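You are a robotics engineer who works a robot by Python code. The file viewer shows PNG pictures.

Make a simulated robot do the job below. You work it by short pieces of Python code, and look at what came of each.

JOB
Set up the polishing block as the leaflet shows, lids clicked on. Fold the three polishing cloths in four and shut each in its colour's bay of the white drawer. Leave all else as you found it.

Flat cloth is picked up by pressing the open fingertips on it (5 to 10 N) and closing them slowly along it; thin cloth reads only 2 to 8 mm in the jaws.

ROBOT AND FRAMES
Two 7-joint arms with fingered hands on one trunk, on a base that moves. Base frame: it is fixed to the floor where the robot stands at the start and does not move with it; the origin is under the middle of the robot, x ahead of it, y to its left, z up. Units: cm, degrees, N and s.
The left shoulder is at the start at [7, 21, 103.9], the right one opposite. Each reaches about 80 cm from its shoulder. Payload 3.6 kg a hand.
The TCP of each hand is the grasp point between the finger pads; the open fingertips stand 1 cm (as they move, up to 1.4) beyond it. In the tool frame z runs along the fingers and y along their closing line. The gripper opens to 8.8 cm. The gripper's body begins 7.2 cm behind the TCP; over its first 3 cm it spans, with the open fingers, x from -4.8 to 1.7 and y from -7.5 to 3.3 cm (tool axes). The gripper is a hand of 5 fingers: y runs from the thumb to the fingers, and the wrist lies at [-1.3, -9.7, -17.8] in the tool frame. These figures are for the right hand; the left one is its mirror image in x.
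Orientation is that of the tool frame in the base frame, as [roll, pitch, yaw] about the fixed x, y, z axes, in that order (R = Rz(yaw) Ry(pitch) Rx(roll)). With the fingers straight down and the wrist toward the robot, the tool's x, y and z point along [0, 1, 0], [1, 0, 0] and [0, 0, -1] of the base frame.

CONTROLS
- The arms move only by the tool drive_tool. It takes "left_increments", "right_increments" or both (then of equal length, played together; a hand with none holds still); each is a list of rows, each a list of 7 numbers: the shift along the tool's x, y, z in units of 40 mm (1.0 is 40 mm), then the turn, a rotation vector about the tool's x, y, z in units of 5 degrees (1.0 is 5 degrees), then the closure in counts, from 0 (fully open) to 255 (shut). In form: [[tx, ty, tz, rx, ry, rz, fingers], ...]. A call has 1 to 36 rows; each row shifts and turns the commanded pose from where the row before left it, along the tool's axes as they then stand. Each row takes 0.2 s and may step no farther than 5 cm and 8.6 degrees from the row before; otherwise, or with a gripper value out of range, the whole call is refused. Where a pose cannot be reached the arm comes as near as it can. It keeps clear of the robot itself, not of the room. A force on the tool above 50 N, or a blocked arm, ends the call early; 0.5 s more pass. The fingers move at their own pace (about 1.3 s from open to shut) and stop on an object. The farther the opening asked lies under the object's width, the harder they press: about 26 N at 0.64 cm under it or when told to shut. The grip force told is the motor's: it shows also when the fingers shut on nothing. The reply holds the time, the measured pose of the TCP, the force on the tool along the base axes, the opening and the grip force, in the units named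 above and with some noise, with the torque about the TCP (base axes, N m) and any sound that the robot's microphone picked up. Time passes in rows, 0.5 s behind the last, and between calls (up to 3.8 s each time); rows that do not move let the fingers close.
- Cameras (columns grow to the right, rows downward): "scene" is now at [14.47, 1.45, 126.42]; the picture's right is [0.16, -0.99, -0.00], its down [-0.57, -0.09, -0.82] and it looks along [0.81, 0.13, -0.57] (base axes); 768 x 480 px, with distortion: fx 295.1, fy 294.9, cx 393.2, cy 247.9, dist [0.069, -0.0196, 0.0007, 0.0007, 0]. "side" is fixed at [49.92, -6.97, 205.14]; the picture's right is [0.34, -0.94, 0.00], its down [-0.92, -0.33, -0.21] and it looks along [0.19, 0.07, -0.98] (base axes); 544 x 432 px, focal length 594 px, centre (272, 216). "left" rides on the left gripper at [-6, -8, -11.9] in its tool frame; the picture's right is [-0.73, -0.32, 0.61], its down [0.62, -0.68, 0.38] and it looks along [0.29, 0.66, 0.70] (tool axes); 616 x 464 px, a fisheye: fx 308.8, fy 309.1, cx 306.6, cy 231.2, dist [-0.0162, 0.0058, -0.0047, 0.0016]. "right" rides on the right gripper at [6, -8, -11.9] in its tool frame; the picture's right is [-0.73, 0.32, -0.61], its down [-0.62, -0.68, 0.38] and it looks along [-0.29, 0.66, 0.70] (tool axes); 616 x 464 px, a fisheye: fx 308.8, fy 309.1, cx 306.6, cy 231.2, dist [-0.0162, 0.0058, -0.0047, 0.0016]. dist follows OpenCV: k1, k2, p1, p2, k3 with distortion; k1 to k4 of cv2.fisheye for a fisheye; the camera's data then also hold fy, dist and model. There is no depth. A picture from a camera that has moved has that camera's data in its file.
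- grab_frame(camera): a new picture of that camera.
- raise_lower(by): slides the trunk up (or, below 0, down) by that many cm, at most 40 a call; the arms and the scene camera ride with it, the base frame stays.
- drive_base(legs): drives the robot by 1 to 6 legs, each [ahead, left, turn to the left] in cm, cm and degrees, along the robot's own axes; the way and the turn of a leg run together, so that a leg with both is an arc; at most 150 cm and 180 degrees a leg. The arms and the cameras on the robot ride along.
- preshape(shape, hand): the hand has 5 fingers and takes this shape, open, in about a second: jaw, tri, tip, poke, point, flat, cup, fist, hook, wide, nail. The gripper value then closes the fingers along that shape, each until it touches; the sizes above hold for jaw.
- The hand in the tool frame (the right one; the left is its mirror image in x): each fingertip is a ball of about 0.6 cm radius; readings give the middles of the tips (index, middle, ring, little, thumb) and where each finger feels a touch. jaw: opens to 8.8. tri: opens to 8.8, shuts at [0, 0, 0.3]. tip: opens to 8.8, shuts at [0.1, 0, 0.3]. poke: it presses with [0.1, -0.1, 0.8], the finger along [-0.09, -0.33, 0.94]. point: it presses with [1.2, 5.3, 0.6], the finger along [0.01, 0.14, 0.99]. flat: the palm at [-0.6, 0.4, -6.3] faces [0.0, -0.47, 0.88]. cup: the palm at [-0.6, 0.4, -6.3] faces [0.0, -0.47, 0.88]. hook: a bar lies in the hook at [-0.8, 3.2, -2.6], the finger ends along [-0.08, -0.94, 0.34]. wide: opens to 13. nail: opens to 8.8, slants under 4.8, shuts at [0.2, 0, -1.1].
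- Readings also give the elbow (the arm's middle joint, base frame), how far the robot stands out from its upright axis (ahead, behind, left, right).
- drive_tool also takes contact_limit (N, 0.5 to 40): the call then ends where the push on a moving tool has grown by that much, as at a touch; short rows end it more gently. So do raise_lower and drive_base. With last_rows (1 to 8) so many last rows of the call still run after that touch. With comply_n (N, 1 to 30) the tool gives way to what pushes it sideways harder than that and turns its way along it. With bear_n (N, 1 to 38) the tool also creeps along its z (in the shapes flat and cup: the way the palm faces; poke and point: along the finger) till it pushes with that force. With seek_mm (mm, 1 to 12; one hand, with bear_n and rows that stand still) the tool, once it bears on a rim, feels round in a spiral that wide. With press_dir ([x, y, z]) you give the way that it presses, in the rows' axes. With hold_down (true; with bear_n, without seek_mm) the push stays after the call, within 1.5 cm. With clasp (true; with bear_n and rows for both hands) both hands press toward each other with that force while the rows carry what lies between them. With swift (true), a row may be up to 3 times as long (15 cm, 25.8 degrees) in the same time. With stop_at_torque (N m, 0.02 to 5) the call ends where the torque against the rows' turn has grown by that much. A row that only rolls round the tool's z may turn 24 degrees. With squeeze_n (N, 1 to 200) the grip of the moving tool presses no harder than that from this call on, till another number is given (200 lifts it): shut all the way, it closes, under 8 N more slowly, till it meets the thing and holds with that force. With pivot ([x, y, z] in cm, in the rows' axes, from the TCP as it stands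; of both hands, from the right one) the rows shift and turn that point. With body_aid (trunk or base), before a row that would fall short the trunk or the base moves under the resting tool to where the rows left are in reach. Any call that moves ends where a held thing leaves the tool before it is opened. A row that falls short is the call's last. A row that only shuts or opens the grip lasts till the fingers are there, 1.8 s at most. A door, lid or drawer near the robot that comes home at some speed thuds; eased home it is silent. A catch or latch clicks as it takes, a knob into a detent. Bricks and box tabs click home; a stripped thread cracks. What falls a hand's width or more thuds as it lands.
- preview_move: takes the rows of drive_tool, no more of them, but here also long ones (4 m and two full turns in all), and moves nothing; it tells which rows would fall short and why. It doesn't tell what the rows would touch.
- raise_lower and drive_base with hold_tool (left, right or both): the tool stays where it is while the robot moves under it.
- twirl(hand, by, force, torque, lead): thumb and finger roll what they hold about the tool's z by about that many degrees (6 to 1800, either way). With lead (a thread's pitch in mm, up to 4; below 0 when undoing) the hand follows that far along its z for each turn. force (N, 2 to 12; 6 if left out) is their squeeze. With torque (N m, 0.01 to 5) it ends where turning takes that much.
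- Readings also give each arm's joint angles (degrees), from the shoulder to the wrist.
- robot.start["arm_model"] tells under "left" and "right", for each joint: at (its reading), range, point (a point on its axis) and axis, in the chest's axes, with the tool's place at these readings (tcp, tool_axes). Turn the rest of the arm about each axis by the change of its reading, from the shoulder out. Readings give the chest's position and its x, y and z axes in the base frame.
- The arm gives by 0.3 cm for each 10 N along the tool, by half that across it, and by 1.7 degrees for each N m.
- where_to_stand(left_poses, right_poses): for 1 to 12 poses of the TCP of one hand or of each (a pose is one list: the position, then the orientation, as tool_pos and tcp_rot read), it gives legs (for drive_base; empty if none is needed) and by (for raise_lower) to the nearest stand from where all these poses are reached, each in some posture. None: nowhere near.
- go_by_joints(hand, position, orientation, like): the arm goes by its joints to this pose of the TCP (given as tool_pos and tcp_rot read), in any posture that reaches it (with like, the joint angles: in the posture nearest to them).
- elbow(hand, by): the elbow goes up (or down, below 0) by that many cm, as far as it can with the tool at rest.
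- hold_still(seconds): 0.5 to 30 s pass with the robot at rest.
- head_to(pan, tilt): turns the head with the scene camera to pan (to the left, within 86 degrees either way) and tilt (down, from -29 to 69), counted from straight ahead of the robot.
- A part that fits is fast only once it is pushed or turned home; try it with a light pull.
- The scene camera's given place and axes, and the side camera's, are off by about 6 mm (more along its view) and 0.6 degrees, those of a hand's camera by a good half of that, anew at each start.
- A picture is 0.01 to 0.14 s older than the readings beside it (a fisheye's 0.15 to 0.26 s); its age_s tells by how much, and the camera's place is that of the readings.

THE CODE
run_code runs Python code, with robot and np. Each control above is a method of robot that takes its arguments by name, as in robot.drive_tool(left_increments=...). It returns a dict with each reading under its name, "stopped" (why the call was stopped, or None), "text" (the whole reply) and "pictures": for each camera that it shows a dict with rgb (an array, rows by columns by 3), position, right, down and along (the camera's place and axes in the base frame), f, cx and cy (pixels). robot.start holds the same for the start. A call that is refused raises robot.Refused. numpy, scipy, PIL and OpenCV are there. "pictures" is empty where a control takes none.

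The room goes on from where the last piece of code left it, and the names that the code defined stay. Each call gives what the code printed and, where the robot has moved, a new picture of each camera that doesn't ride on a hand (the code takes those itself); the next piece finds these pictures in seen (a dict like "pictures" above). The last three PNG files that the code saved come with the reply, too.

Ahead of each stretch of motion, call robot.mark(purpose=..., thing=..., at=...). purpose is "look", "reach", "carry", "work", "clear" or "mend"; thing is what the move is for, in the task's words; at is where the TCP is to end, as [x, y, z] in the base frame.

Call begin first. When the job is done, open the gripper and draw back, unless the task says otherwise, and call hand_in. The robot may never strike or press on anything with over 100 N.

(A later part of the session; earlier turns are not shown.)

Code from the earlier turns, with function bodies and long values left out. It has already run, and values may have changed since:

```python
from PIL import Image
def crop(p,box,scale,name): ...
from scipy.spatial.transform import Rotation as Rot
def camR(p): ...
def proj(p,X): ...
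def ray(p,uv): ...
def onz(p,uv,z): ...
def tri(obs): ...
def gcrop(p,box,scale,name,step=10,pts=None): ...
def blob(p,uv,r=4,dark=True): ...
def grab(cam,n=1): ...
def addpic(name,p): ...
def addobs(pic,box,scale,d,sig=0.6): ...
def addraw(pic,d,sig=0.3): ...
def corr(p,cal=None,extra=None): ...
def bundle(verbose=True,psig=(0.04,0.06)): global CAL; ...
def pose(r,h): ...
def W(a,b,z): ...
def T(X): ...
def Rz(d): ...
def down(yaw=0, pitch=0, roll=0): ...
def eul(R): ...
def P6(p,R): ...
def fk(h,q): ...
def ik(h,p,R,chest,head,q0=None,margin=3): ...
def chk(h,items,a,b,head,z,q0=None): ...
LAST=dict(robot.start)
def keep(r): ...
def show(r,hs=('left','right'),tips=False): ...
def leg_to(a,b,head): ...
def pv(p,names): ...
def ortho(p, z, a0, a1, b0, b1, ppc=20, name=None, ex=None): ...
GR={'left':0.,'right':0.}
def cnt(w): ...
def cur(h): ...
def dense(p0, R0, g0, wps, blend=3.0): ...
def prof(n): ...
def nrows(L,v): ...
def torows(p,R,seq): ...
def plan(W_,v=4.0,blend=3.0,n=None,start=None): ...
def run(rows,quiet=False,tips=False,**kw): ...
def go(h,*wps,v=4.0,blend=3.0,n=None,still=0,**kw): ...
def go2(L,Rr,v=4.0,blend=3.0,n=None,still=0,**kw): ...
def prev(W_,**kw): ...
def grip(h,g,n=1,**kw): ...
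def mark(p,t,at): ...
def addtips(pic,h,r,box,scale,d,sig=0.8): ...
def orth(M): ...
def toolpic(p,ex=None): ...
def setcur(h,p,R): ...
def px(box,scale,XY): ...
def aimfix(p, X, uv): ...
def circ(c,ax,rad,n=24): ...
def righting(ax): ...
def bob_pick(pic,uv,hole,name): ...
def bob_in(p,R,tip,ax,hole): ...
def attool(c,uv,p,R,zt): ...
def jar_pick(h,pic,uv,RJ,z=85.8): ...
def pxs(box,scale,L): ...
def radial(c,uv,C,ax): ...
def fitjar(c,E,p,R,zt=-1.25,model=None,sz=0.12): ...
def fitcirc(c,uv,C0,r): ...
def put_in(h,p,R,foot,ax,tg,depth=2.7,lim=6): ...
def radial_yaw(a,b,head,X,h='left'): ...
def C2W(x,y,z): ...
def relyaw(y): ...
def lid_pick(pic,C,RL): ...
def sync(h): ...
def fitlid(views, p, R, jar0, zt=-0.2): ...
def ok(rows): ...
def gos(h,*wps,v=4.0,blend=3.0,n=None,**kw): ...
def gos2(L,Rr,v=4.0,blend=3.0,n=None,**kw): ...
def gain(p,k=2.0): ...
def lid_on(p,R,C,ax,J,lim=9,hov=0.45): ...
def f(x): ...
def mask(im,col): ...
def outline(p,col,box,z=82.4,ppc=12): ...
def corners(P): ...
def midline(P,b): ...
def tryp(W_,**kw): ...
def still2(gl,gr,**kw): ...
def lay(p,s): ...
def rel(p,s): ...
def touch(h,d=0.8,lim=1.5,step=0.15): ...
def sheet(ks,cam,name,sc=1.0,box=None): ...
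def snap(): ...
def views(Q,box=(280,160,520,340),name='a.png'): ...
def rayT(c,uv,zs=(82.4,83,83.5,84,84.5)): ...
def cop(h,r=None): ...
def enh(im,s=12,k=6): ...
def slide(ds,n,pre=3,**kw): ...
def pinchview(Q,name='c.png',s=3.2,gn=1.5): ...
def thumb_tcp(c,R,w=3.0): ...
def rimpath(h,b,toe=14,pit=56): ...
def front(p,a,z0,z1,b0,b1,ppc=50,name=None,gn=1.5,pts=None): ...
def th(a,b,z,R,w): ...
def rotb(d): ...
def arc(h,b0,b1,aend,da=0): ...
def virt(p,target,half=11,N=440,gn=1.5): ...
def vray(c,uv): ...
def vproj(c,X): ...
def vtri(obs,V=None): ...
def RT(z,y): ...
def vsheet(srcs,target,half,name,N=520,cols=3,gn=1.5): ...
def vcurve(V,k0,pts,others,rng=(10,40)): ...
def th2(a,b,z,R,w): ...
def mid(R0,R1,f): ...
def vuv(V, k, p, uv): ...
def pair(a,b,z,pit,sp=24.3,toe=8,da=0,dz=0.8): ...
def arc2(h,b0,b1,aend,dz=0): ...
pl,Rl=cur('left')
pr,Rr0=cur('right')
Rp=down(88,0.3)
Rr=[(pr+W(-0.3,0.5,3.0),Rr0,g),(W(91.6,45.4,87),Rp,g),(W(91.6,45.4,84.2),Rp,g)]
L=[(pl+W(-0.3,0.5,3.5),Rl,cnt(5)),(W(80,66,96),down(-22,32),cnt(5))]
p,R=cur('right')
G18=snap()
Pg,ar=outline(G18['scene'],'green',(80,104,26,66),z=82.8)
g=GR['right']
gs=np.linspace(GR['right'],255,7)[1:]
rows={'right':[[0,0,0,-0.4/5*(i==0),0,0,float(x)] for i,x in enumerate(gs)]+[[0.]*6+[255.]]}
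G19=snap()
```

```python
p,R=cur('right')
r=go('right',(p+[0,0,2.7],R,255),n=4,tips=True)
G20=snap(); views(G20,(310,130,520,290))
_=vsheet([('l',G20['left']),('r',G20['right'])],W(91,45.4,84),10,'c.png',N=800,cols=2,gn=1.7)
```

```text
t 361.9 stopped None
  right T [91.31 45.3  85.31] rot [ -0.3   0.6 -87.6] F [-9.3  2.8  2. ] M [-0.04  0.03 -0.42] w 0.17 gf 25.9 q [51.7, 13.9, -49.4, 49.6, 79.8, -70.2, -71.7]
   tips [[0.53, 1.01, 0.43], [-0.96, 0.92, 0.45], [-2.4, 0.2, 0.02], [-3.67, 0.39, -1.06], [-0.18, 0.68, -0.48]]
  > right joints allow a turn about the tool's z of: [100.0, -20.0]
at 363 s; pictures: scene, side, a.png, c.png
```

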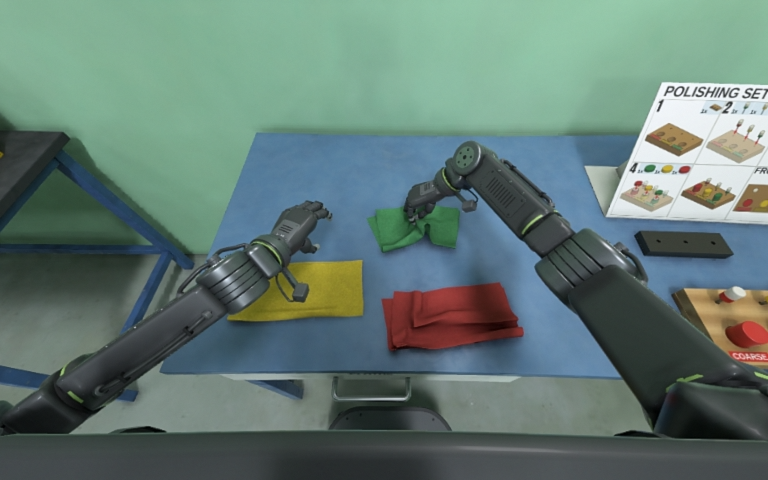

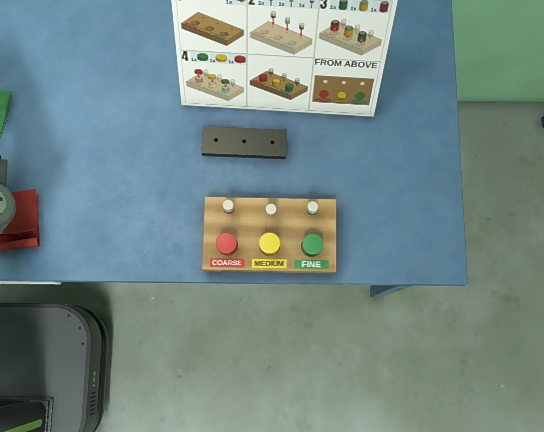

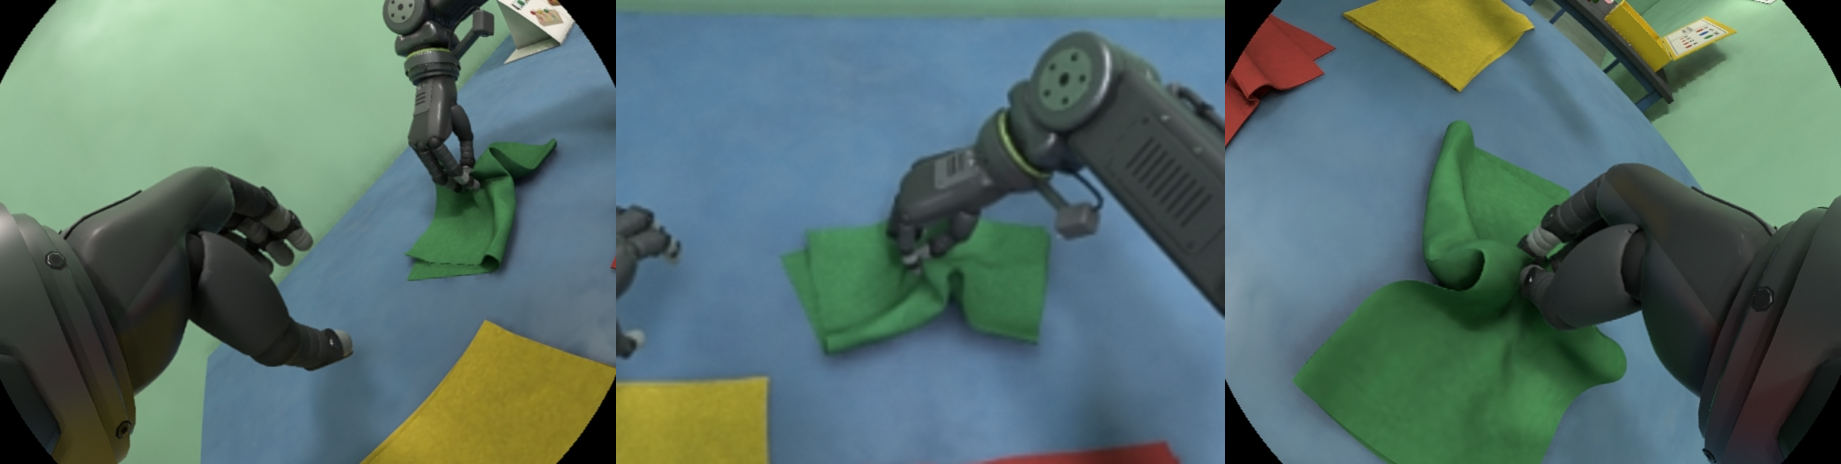

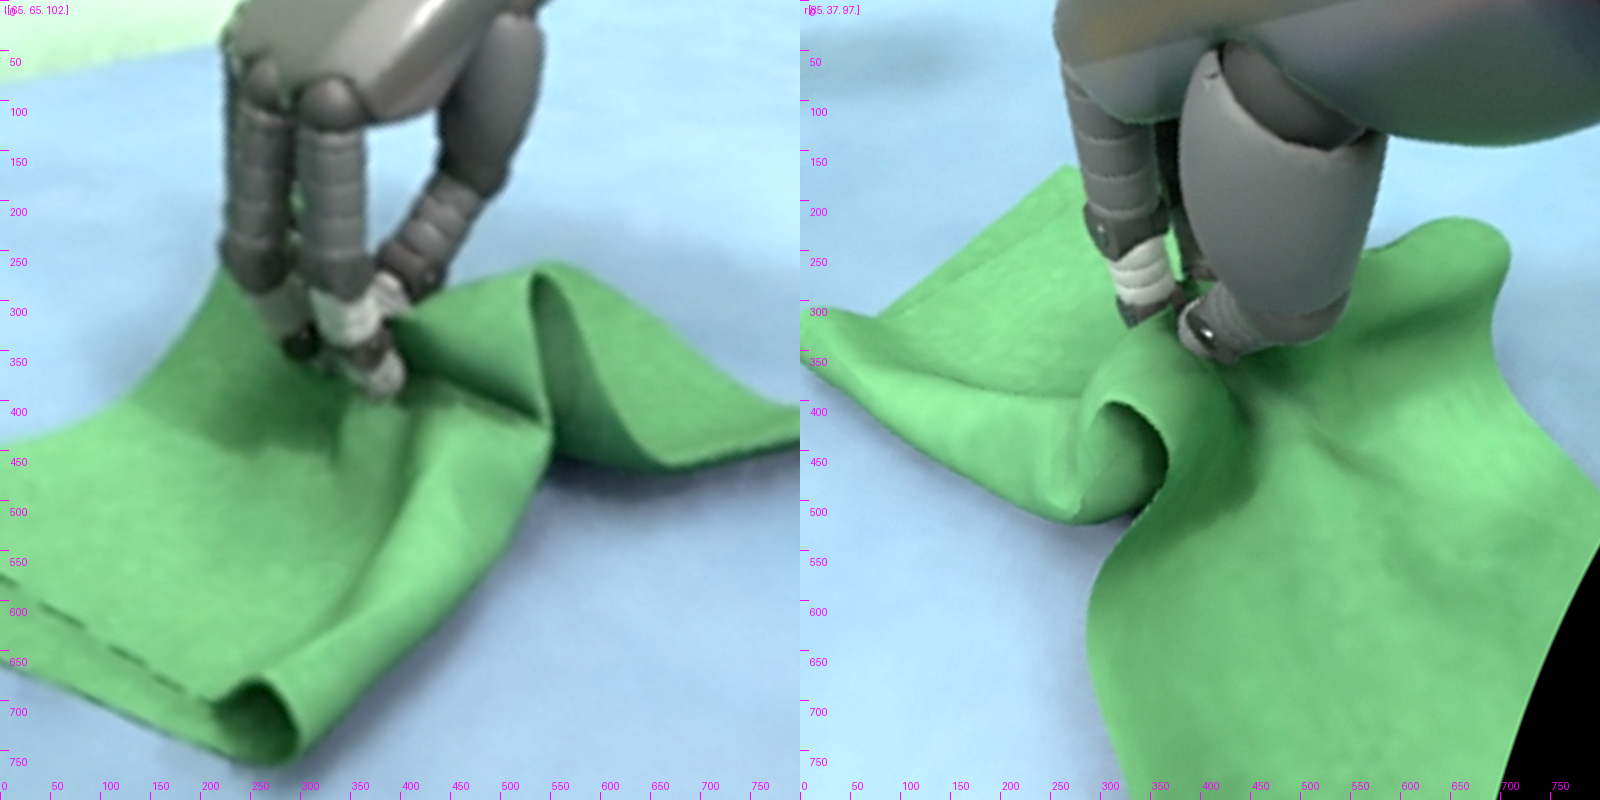

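```python
p,R=cur('right')
mark('mend','green polishing cloth',W(91.4,45.4,83.2))
q=W(91.4,45.45,83.25)
seq=[(p+(q-p)*u,R,255) for u in prof(3)]+[(q-[0,0,0.1],R,cnt(w)) for w in (1.5,3,4.5,6,7)]
r=run({'right':torows(p,R,seq)},tips=True)
G21=snap(); views(G21,(310,130,520,290))
ortho(G21['scene'],82.8,78,106,26,66,18,'b.png')
_=vsheet([('l',G21['left']),('r',G21['right'])],W(91,45.4,84),14,'c.png',N=800,cols=2,gn=1.7)
```

```text
t 366.2 stopped None
  right T [91.3  45.44 83.18] rot [ -0.2   0.7 -88.1] F [0.23 0.66 0.5 ] M [-0.01  0.01  0.  ] w 6.85 gf 0.1 q [51.7, 11.4, -49.2, 43.1, 80.0, -68.8, -76.7]
   tips [[0.51, 4.05, 0.29], [-0.94, 4.0, 0.31], [-2.28, 4.13, 0.02], [-3.6, 4.14, -1.26], [0.02, -4.22, 0.2]]
  > left_mean force: [-0.09, 0.04, 0.06]
  > right_mean force: [-0.06, -0.01, 0.19]
  > right joints allow a turn about the tool's z of: [120.0, -10.0]
at 366 s; pictures: scene, side, a.png, b.png, c.png
```

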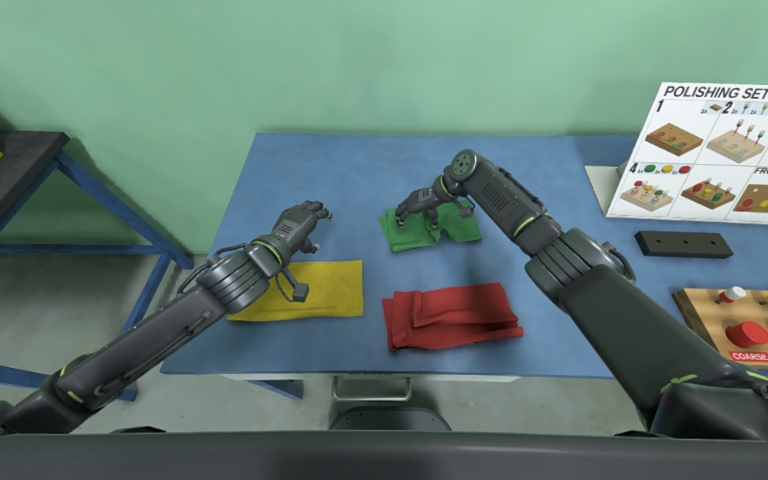

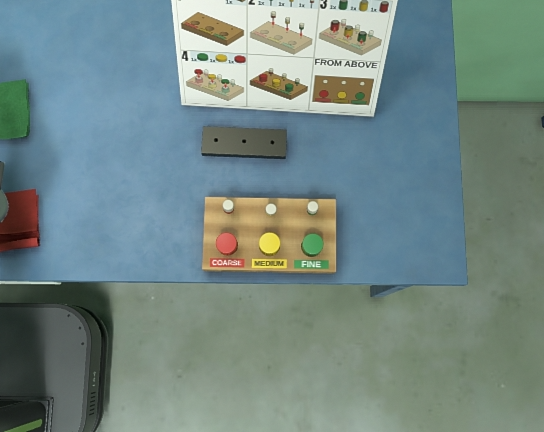

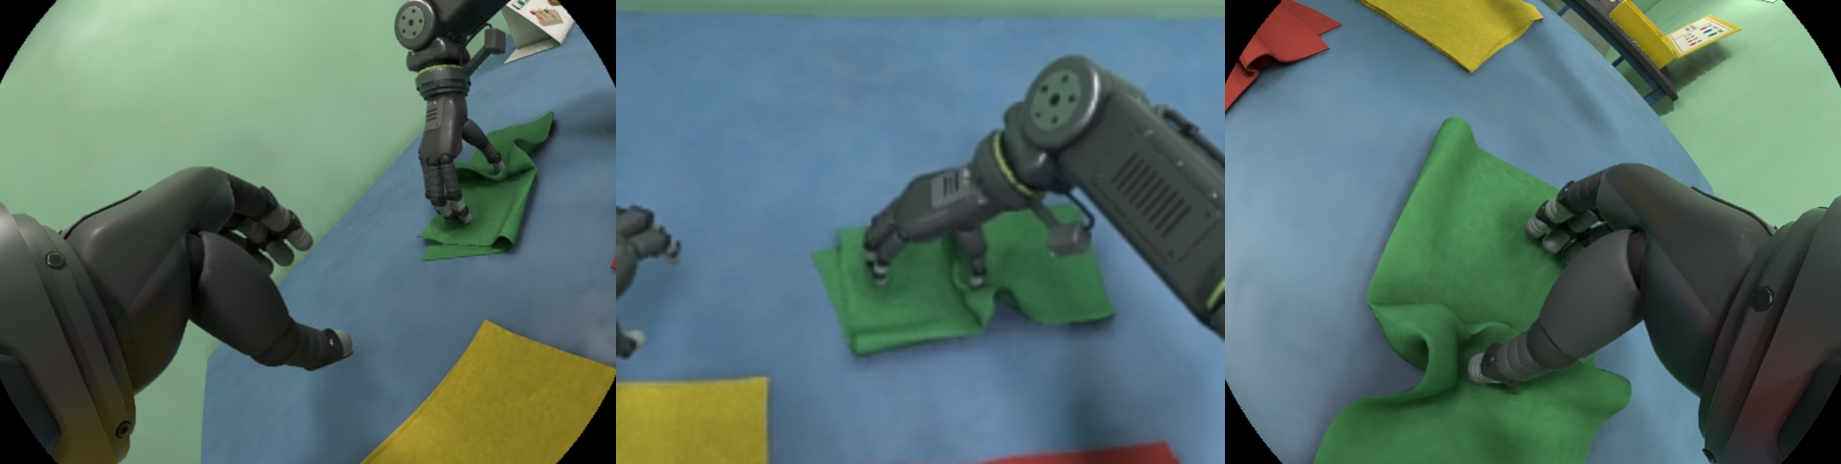

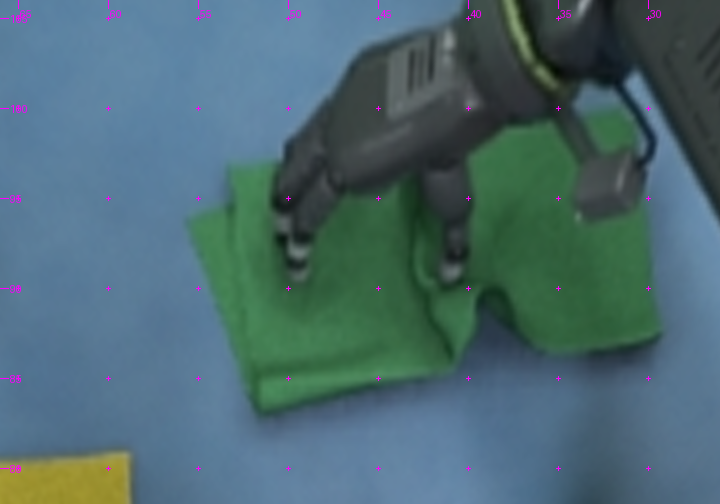

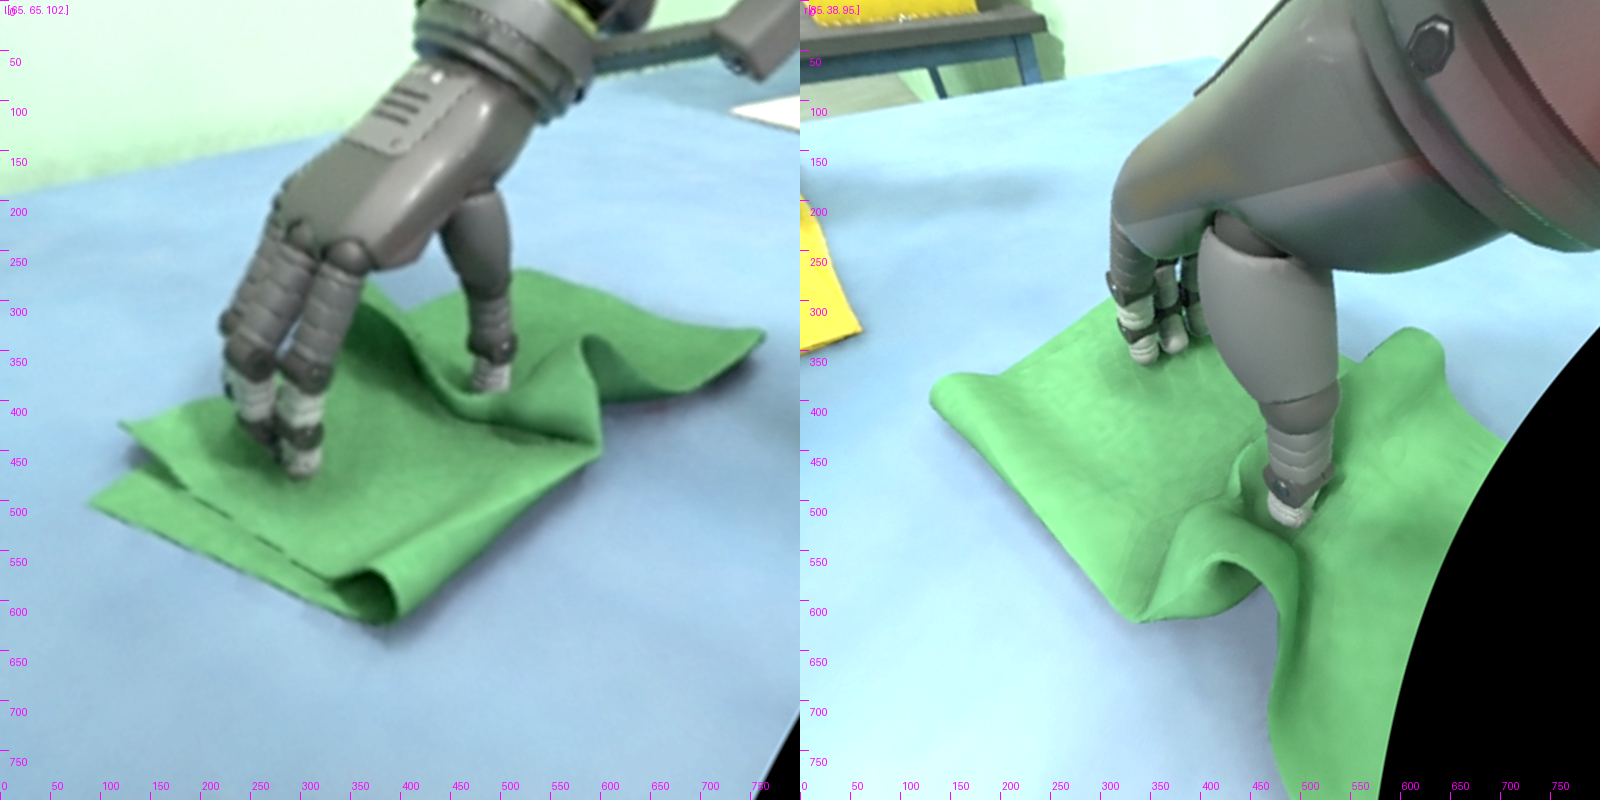

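```python
from scipy.interpolate import CubicSpline
def trail(pts,th0,Lt=13,n=200):
    pts=np.array(pts,float); s=np.r_[0,np.cumsum(np.linalg.norm(np.diff(pts,axis=0),axis=1))]; cs_=CubicSpline(s,pts,bc_type='natural')
    P=cs_(np.linspace(0,s[-1],n)); th=[np.radians(th0)]
    for i in range(n-1):
        d=P[i+1]-P[i]; t=th[-1]; nrm=np.array([-np.sin(t),np.cos(t)]); th.append(t-(d@nrm)/Lt)
    return P,np.degrees(th)
Pt,th=trail([(92.5,35.25),(91,27),(84.5,16.5),(74,10),(62.5,13)],97)
for i in list(range(0,200,25))+[199]:
    t=np.radians(th[i]); ax=np.array([np.cos(t),np.sin(t)]); nr=np.array([-ax[1],ax[0]])
    edge=np.array([Pt[i]+k*ax+7*nr for k in np.linspace(-5,22,28)])
    print(Pt[i].round(1),th[i].round(0),'clear of red',min(np.linalg.norm(edge-c,axis=1).min() for c in ([75.4,27],[63.4,24.8])).round(1))
pr,Rr0=cur('right'); g=cnt(3.0)
A=[(pr+[0,0,3.2],Rr0,None),(W(92.5,35.25,86.4),down(97,0.8),g),(W(92.5,35.25,84.0),down(97,0.8),g)]
B=[(W(*Pt[i],83.2),down(th[i],0.8),g) for i in range(20,200,20)]+[(W(*Pt[-1],83.2),down(th[-1],0.8),g),(W(59.5,13.4,83.2),down(0,0.8),g)]
print(tryp({'right':A+B},v=4.5,blend=1))
```

```text
[92.5 35.2] 97.0 clear of red 11.0
[91.7 29.6] 91.0 clear of red 9.3
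[90.  24.3] 85.0 clear of red 7.8
[87.  19.5] 75.0 clear of red 6.2
[83.1 15.1] 66.0 clear of red 5.0
[78.4 11.5] 55.0 clear of red 4.3
[73.2  9.9] 42.0 clear of red 4.2
[67.8 10.8] 25.0 clear of red 4.3
[62.5 13. ] 9.0 clear of red 4.5
right hand would fall short: row 15 (row 15: the arm can't take that pose from this posture; short by 1.3 cm and 4.0 degrees; another posture of the a
at 366 s; pictures: scene, side
```

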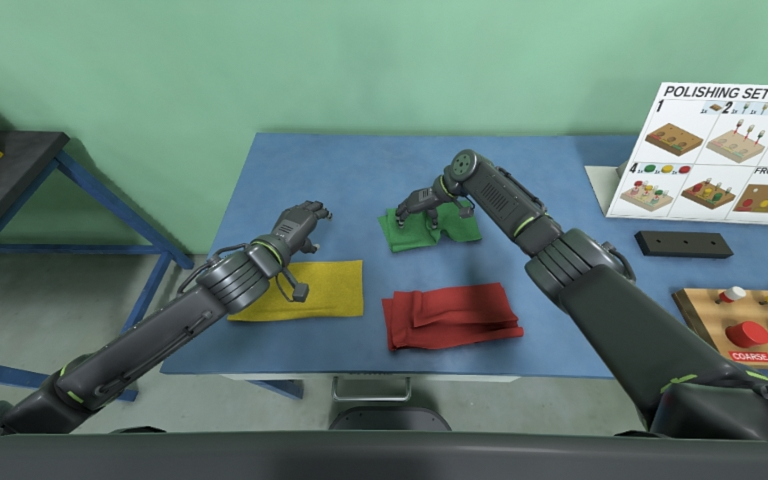

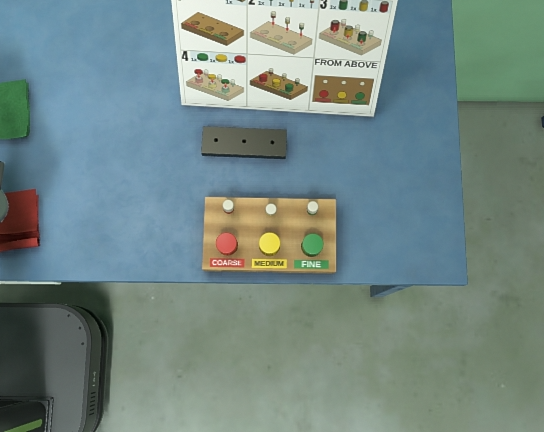

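```python
def tryfull(W_,**kw):
    rows=plan(W_,**kw); t=robot.preview_move(**{h+'_increments':rows[h][:36] for h in rows})['text']
    return len(next(iter(rows.values()))),' / '.join(l[:420] for l in t.split('\n') if 'fingertips' not in l)
for dy in (0,-20,-40,20):
    A=[(pr+[0,0,3.2],Rr0,None),(W(92.5,35.25,86.4),down(97+dy,0.8),g),(W(92.5,35.25,84.0),down(97+dy,0.8),g)]
    B=[(W(*Pt[i],83.2),down(th[i]+dy,0.8),g) for i in range(20,200,20)]+[(W(*Pt[-1],83.2),down(th[-1]+dy,0.8),g),(W(59.5,13.4,83.2),down(dy,0.8),g)]
    print(dy,tryfull({'right':A+B},v=4.5,blend=1))
q0={h:np.array(LAST[h+'_joint angles']) for h in ['left','right']}
for dy in (0,-20,-40):
    print(chk('right',[(str(i),W(*Pt[i],83.2),down(th[i]+dy,0.8)) for i in range(0,200,33)]+[('end',W(59.5,13.4,83.2),down(dy,0.8))],32.7,52,-0.4,125.2,q0['right']))
```

```text
0 (19, "right hand would fall short: row 15 (row 15: the arm can't take that pose from this posture; short by 1.3 cm and 4.0 degrees; another posture of the arm reaches the last pose; with body_aid the robot looks for a place from which the rows are in reach)")
-20 (19, 'every row is in reach')
-40 (21, 'every row is in reach')
20 (21, 'right hand would fall short: row 5, 6 (row 5: joint 6 at its end (1 is at the shoulder); short by 1.7 cm and 5.0 degrees; another posture of the arm reaches the last pose; with body_aid the robot looks for a place from which the rows are in reach)')
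0:e0.8 m3(j6) elz113 | 33:e0.0 m3(j6) elz112 | 66:e0.0 m3(j6) elz108 | 99:e0.0 m3(j6) elz105 | 132:e0.0 m12(j6) elz105 | 165:e0.0 m31(j6) elz108 | 198:e0.0 m13(j1) elz112 | end:e0.0 m10(j1) elz110
0:e0.0 m3(j6) elz106 | 33:e0.0 m3(j6) elz105 | 66:e0.0 m8(j6) elz104 | 99:e0.0 m18(j6) elz104 | 132:e0.0 m33(j6) elz108 | 165:e0.0 m37(j4) elz121 | 198:e0.0 m19(j4) elz106 | end:e0.0 m14(j4) elz104
0:e0.0 m16(j6) elz103 | 33:e0.0 m18(j6) elz103 | 66:e0.0 m24(j6) elz104 | 99:e0.0 m36(j6) elz107 | 132:e0.0 m47(j4) elz113 | 165:e0.0 m31(j4) elz107 | 198:e0.0 m16(j4) elz100 | end:e0.0 m12(j4) elz100
at 366 s; pictures: scene, side
```

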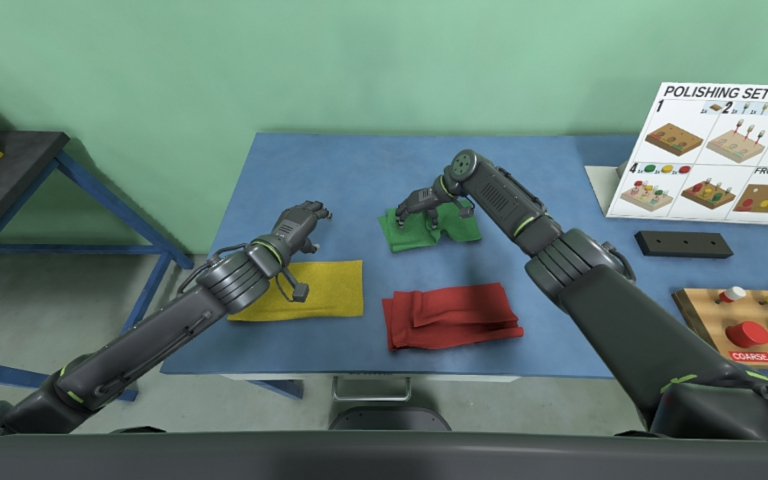

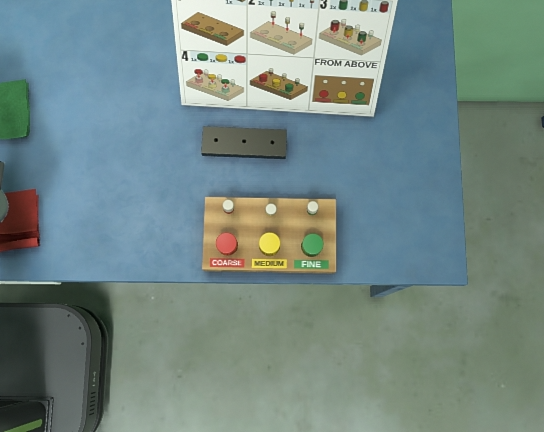

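```python
dy=-25
A=[(pr+[0,0,3.2],Rr0,None),(W(92.5,35.1,86.4),down(97+dy,0.8),g),(W(92.5,35.1,83.7),down(97+dy,0.8),g)]
mark('reach','green polishing cloth',A[-1][0])
r=gos('right',*A,v=3.5,blend=1.5)
G22=snap()
ortho(G22['scene'],82.8,78,106,20,60,18,'b.png')
mark('carry','green polishing cloth',W(62.5,13,83.2))
def drag(h,wps,pre=3,v=2.5,bear=4,**kw):
    p,R=cur(h); wps=[(np.r_[w[0][:2],p[2]],w[1],None) for w in wps]
    rows=plan({h:wps},v=v,blend=1.0); ok(rows); rows[h]=[[0.]*6+[GR[h]]]*pre+rows[h]
    return run(rows,bear_n=bear,**kw)
r=drag('right',[(W(*Pt[i],83.2),down(th[i]+dy,0.8)) for i in range(20,101,20)],pre=4)
G23=snap(); views(G23,(330,130,600,330)); ortho(G23['scene'],82.8,66,106,0,56,14,'c.png')
```

```text
t 368.2 stopped None
  right T [92.4  35.07 83.96] rot [ -1.    0.3 -71.9] F [-1.    0.77  0.1 ] M [-0.03  0.01  0.01] w 2.63 gf 0.1 q [45.7, 24.8, -42.7, 54.4, 79.2, -65.3, -66.6]
  > right joints allow a turn about the tool's z of: [120.0, -20.0]
t 372.0 stopped None
  right T [83.13 14.92 83.08] rot [ -0.7  -0.1 -40.5] F [0.91 2.33 5.2 ] M [-0.07  0.08 -0.02] w 2.95 gf 0.1 q [16.7, 54.1, -26.3, 80.2, 82.7, -49.8, -45.3]
  > right joints allow a turn about the tool's z of: [90.0, -50.0]
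at 372 s; pictures: scene, side, b.png, a.png, c.png
```

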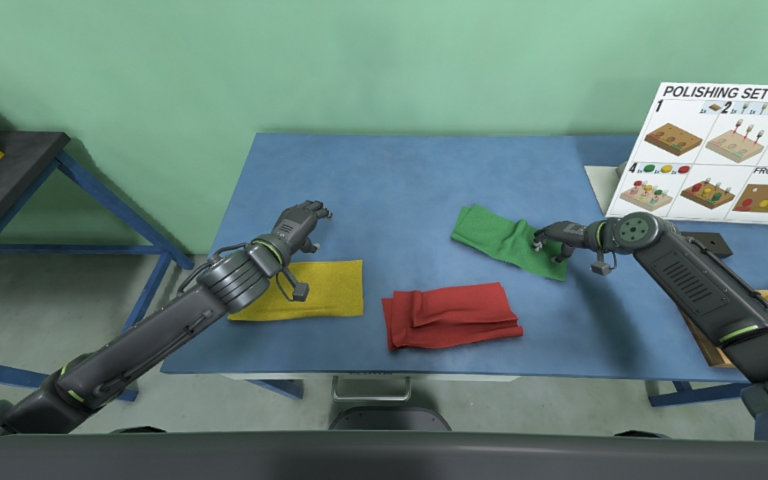

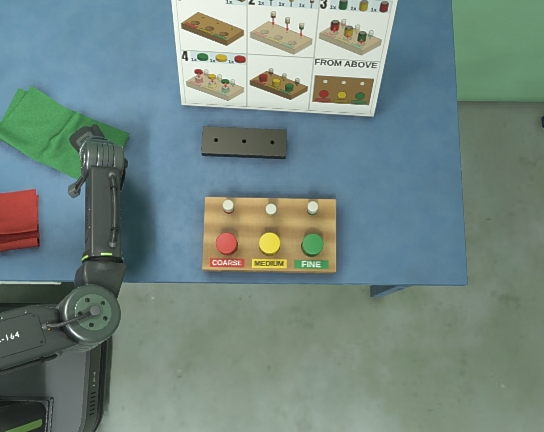

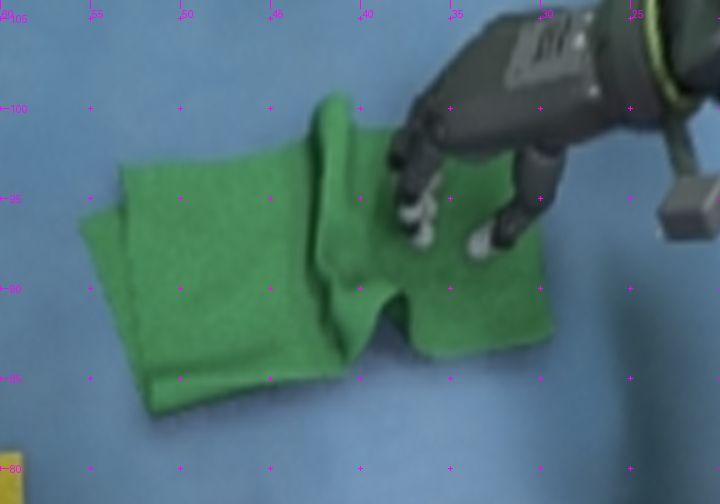

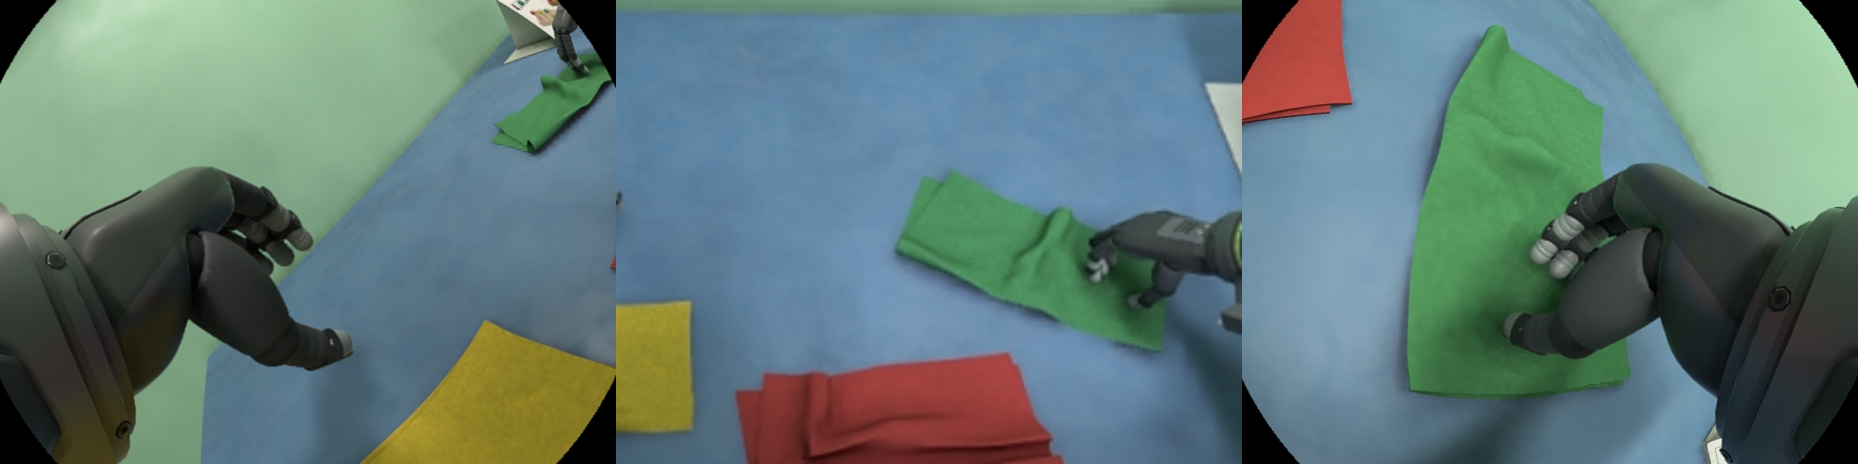

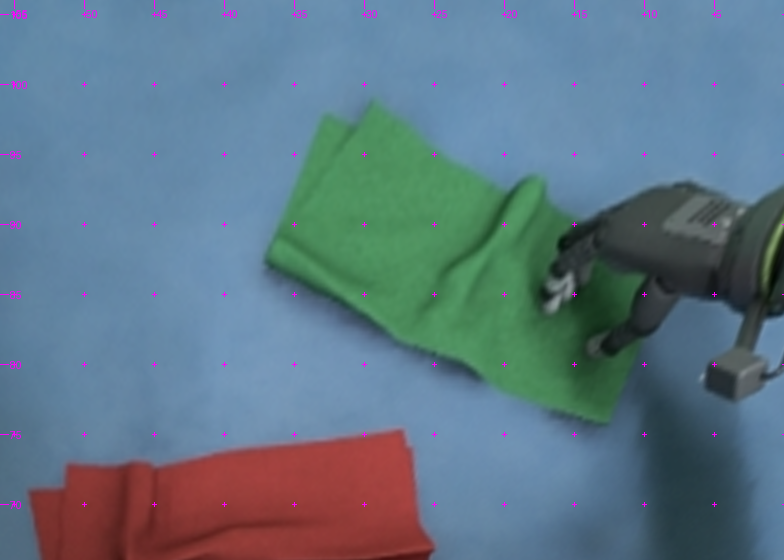

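```python
r=drag('right',[(W(*Pt[i],83.2),down(th[i]+dy,0.8)) for i in list(range(120,200,20))+[199]],pre=0)
sync('right'); print(T(cur('right')[0]))
G24=snap(); G24['side']=grab('side',3); views(G24,(430,180,700,400))
a=ortho(G24['side'],82.6,50,92,-4,30,18,'b.png'); ortho(G24['right'],82.6,52,74,2,24,36,'c.png')
```

```text
t 375.4 stopped None
  right T [62.53 13.25 83.04] rot [-0.6  0.2 15.8] F [ 1.56 -1.6   4.7 ] M [0.06 0.01 0.01] w 2.06 gf 0.6 q [-48.0, 38.9, 17.5, 126.8, 18.0, -48.5, 36.3]
  > right joints allow a turn about the tool's z of: [60.0, -30.0]
[62.58 13.19 83.01]
at 376 s; pictures: scene, side, a.png, b.png, c.png
```

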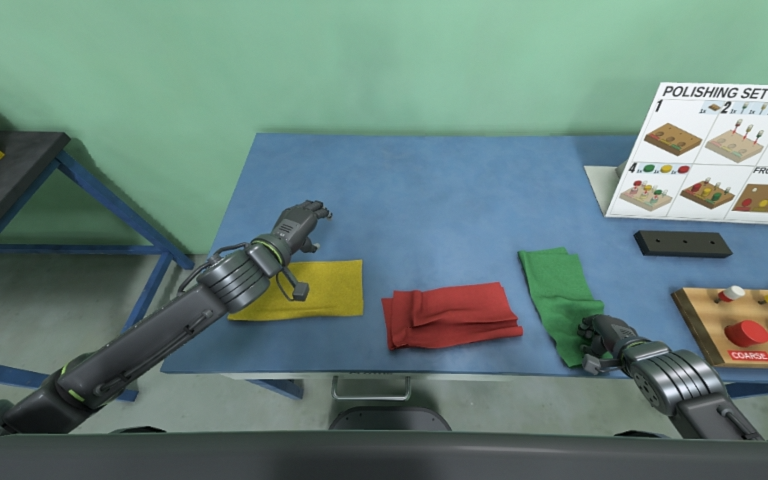

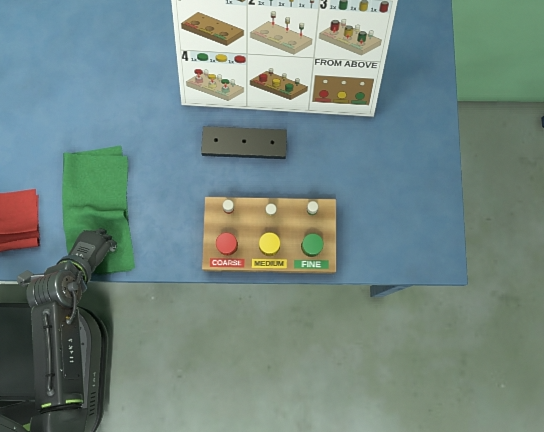

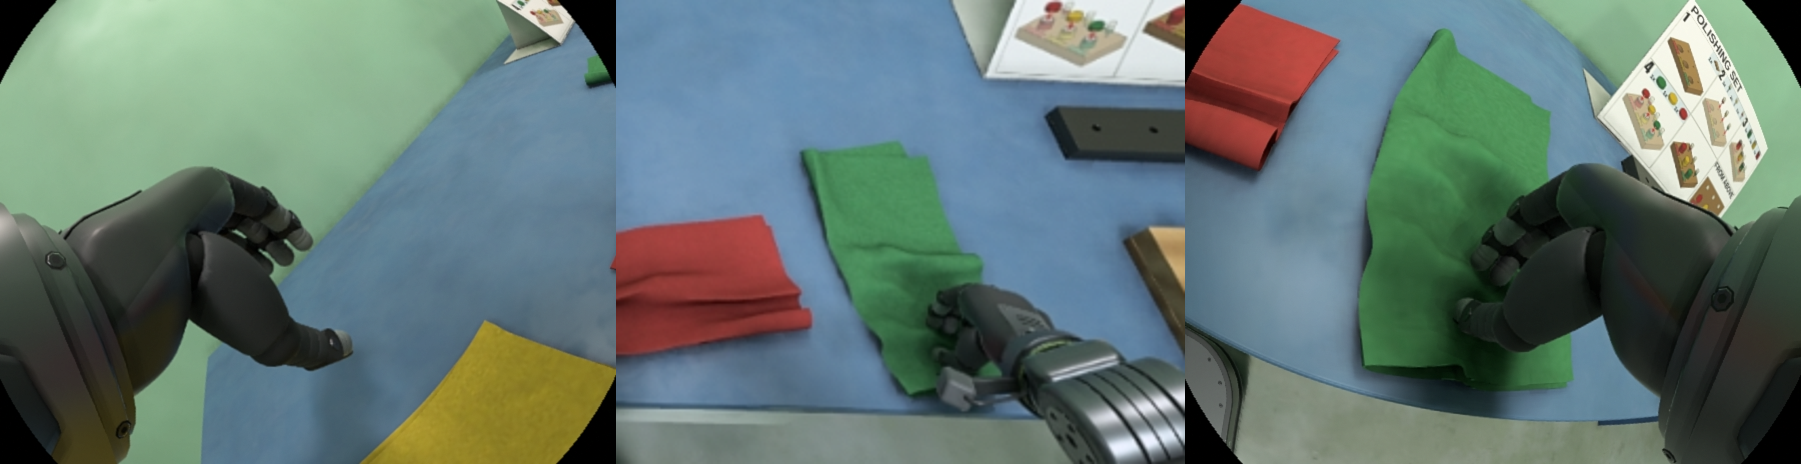

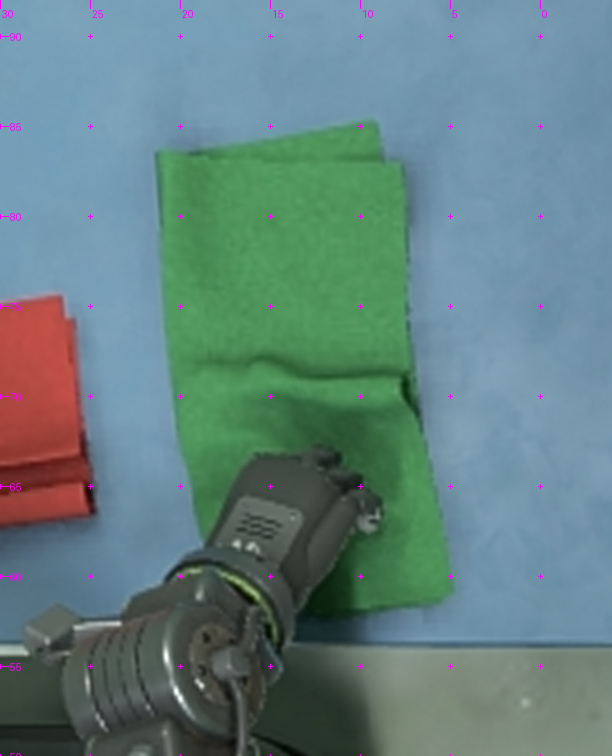

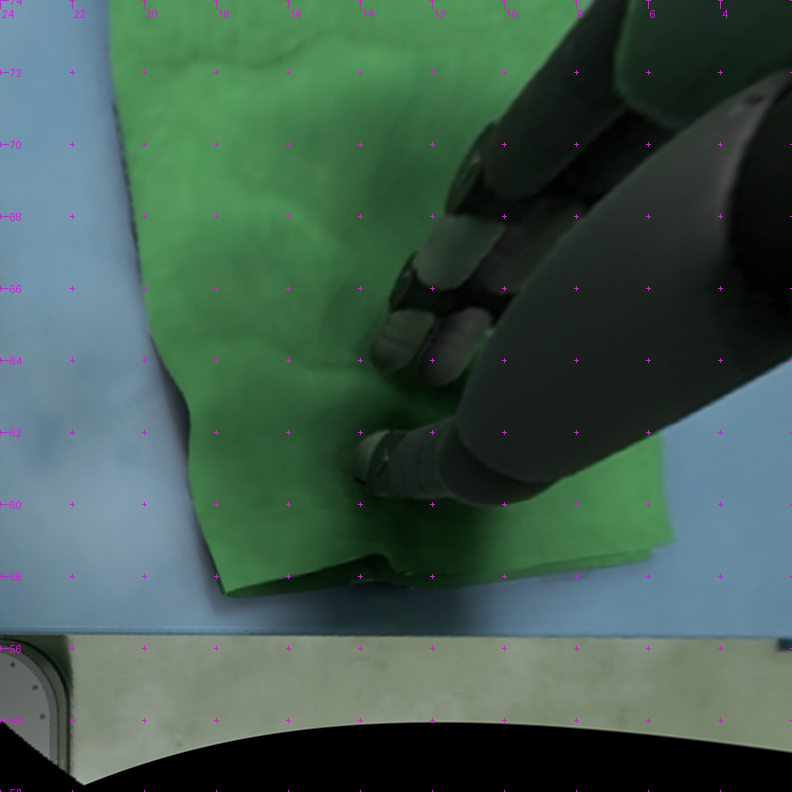

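```python
H0=snap(); views(H0,(200,120,600,420),'a.png')
sd=grab('side',2)
ortho(H0['scene'],82.4,50,92,-5,92,12,'b.png')
Image.fromarray(sd['rgb']).resize((1088,864),Image.BICUBIC).save('c.png')
show(LAST)
```

```text
t 375.4 stopped None
  left T [79.86 65.85 95.99] rot [-31.5  -6.   21.7] F [-0.44  0.57 -0.5 ] M [-0.03  0.02 -0.02] w 5.04 gf 0.1 q [3.6, 48.7, -33.2, 129.7, -0.5, -40.0, 45.6]
  right T [62.58 13.19 83.01] rot [-0.6  0.3 15.8] F [ 1.56 -1.6   4.7 ] M [0.06 0.01 0.01] w 2.06 gf 0.6 q [-48.0, 38.9, 17.5, 126.8, 18.0, -48.5, 36.3]
  > right joints allow a turn about the tool's z of: [60.0, -30.0]
at 376 s; pictures: a.png, b.png, c.png
```

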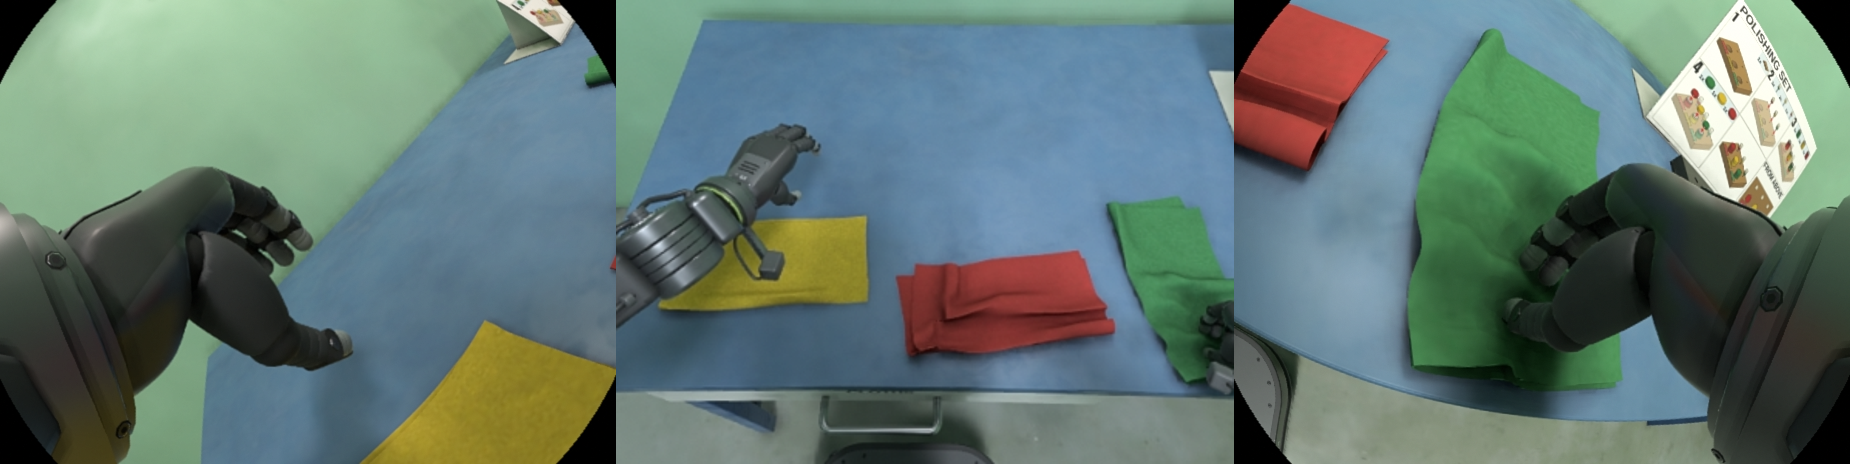

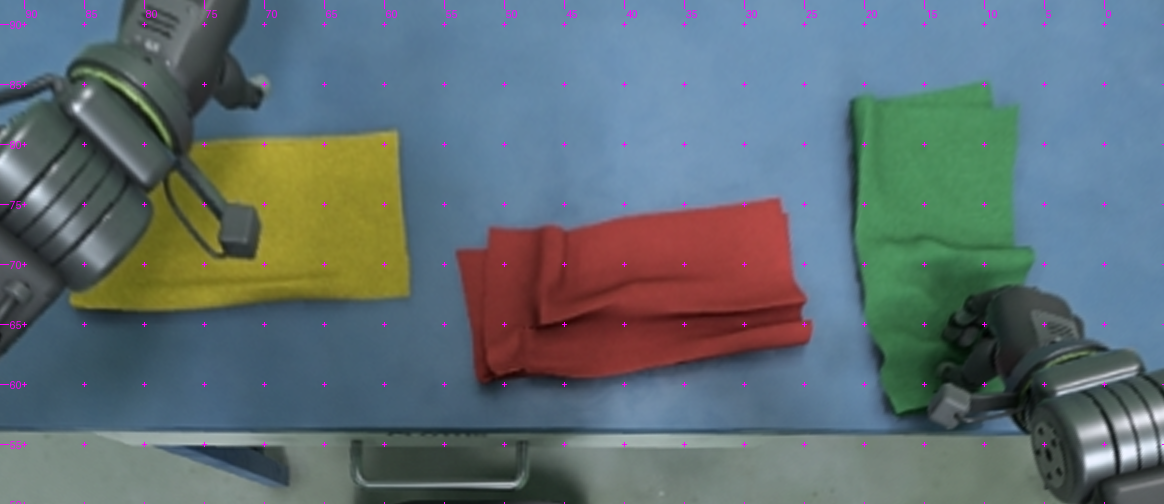

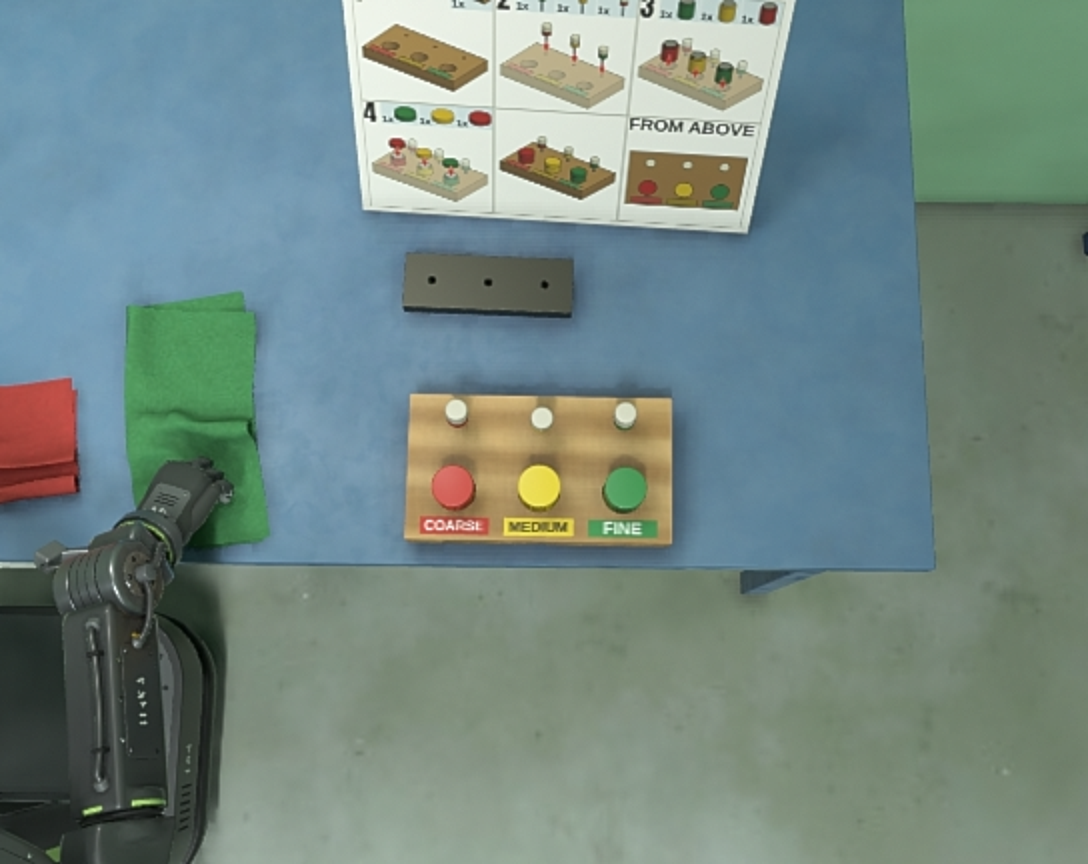

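```python
p,R=cur('right'); c=T(p)
tgt=W(c[0]-3.75,c[1]+1.1,c[2])
mark('carry','green polishing cloth',tgt)
r=drag('right',[(tgt,Rz(-5.5)@R)],pre=1,v=1.2,bear=4)
H1=snap(); sd=grab('side',2)
views(H1,(400,200,640,380),'a.png')
ortho(sd,82.4,50,88,-2,26,25,'b.png'); ortho(H1['right'],82.4,50,68,-2,26,40,'c.png')
```

```text
t 377.3 stopped None
  right T [58.8  14.23 83.26] rot [-0.9  0.1 21. ] F [ 1.1 -0.8  4.8] M [ 0.06  0.05 -0.02] w 2.03 gf 0.3 q [-53.6, 30.4, 19.1, 131.9, 11.1, -49.0, 38.4]
  > right joints allow a turn about the tool's z of: [50.0, -30.0]
at 377 s; pictures: scene, side, a.png, b.png, c.png
```

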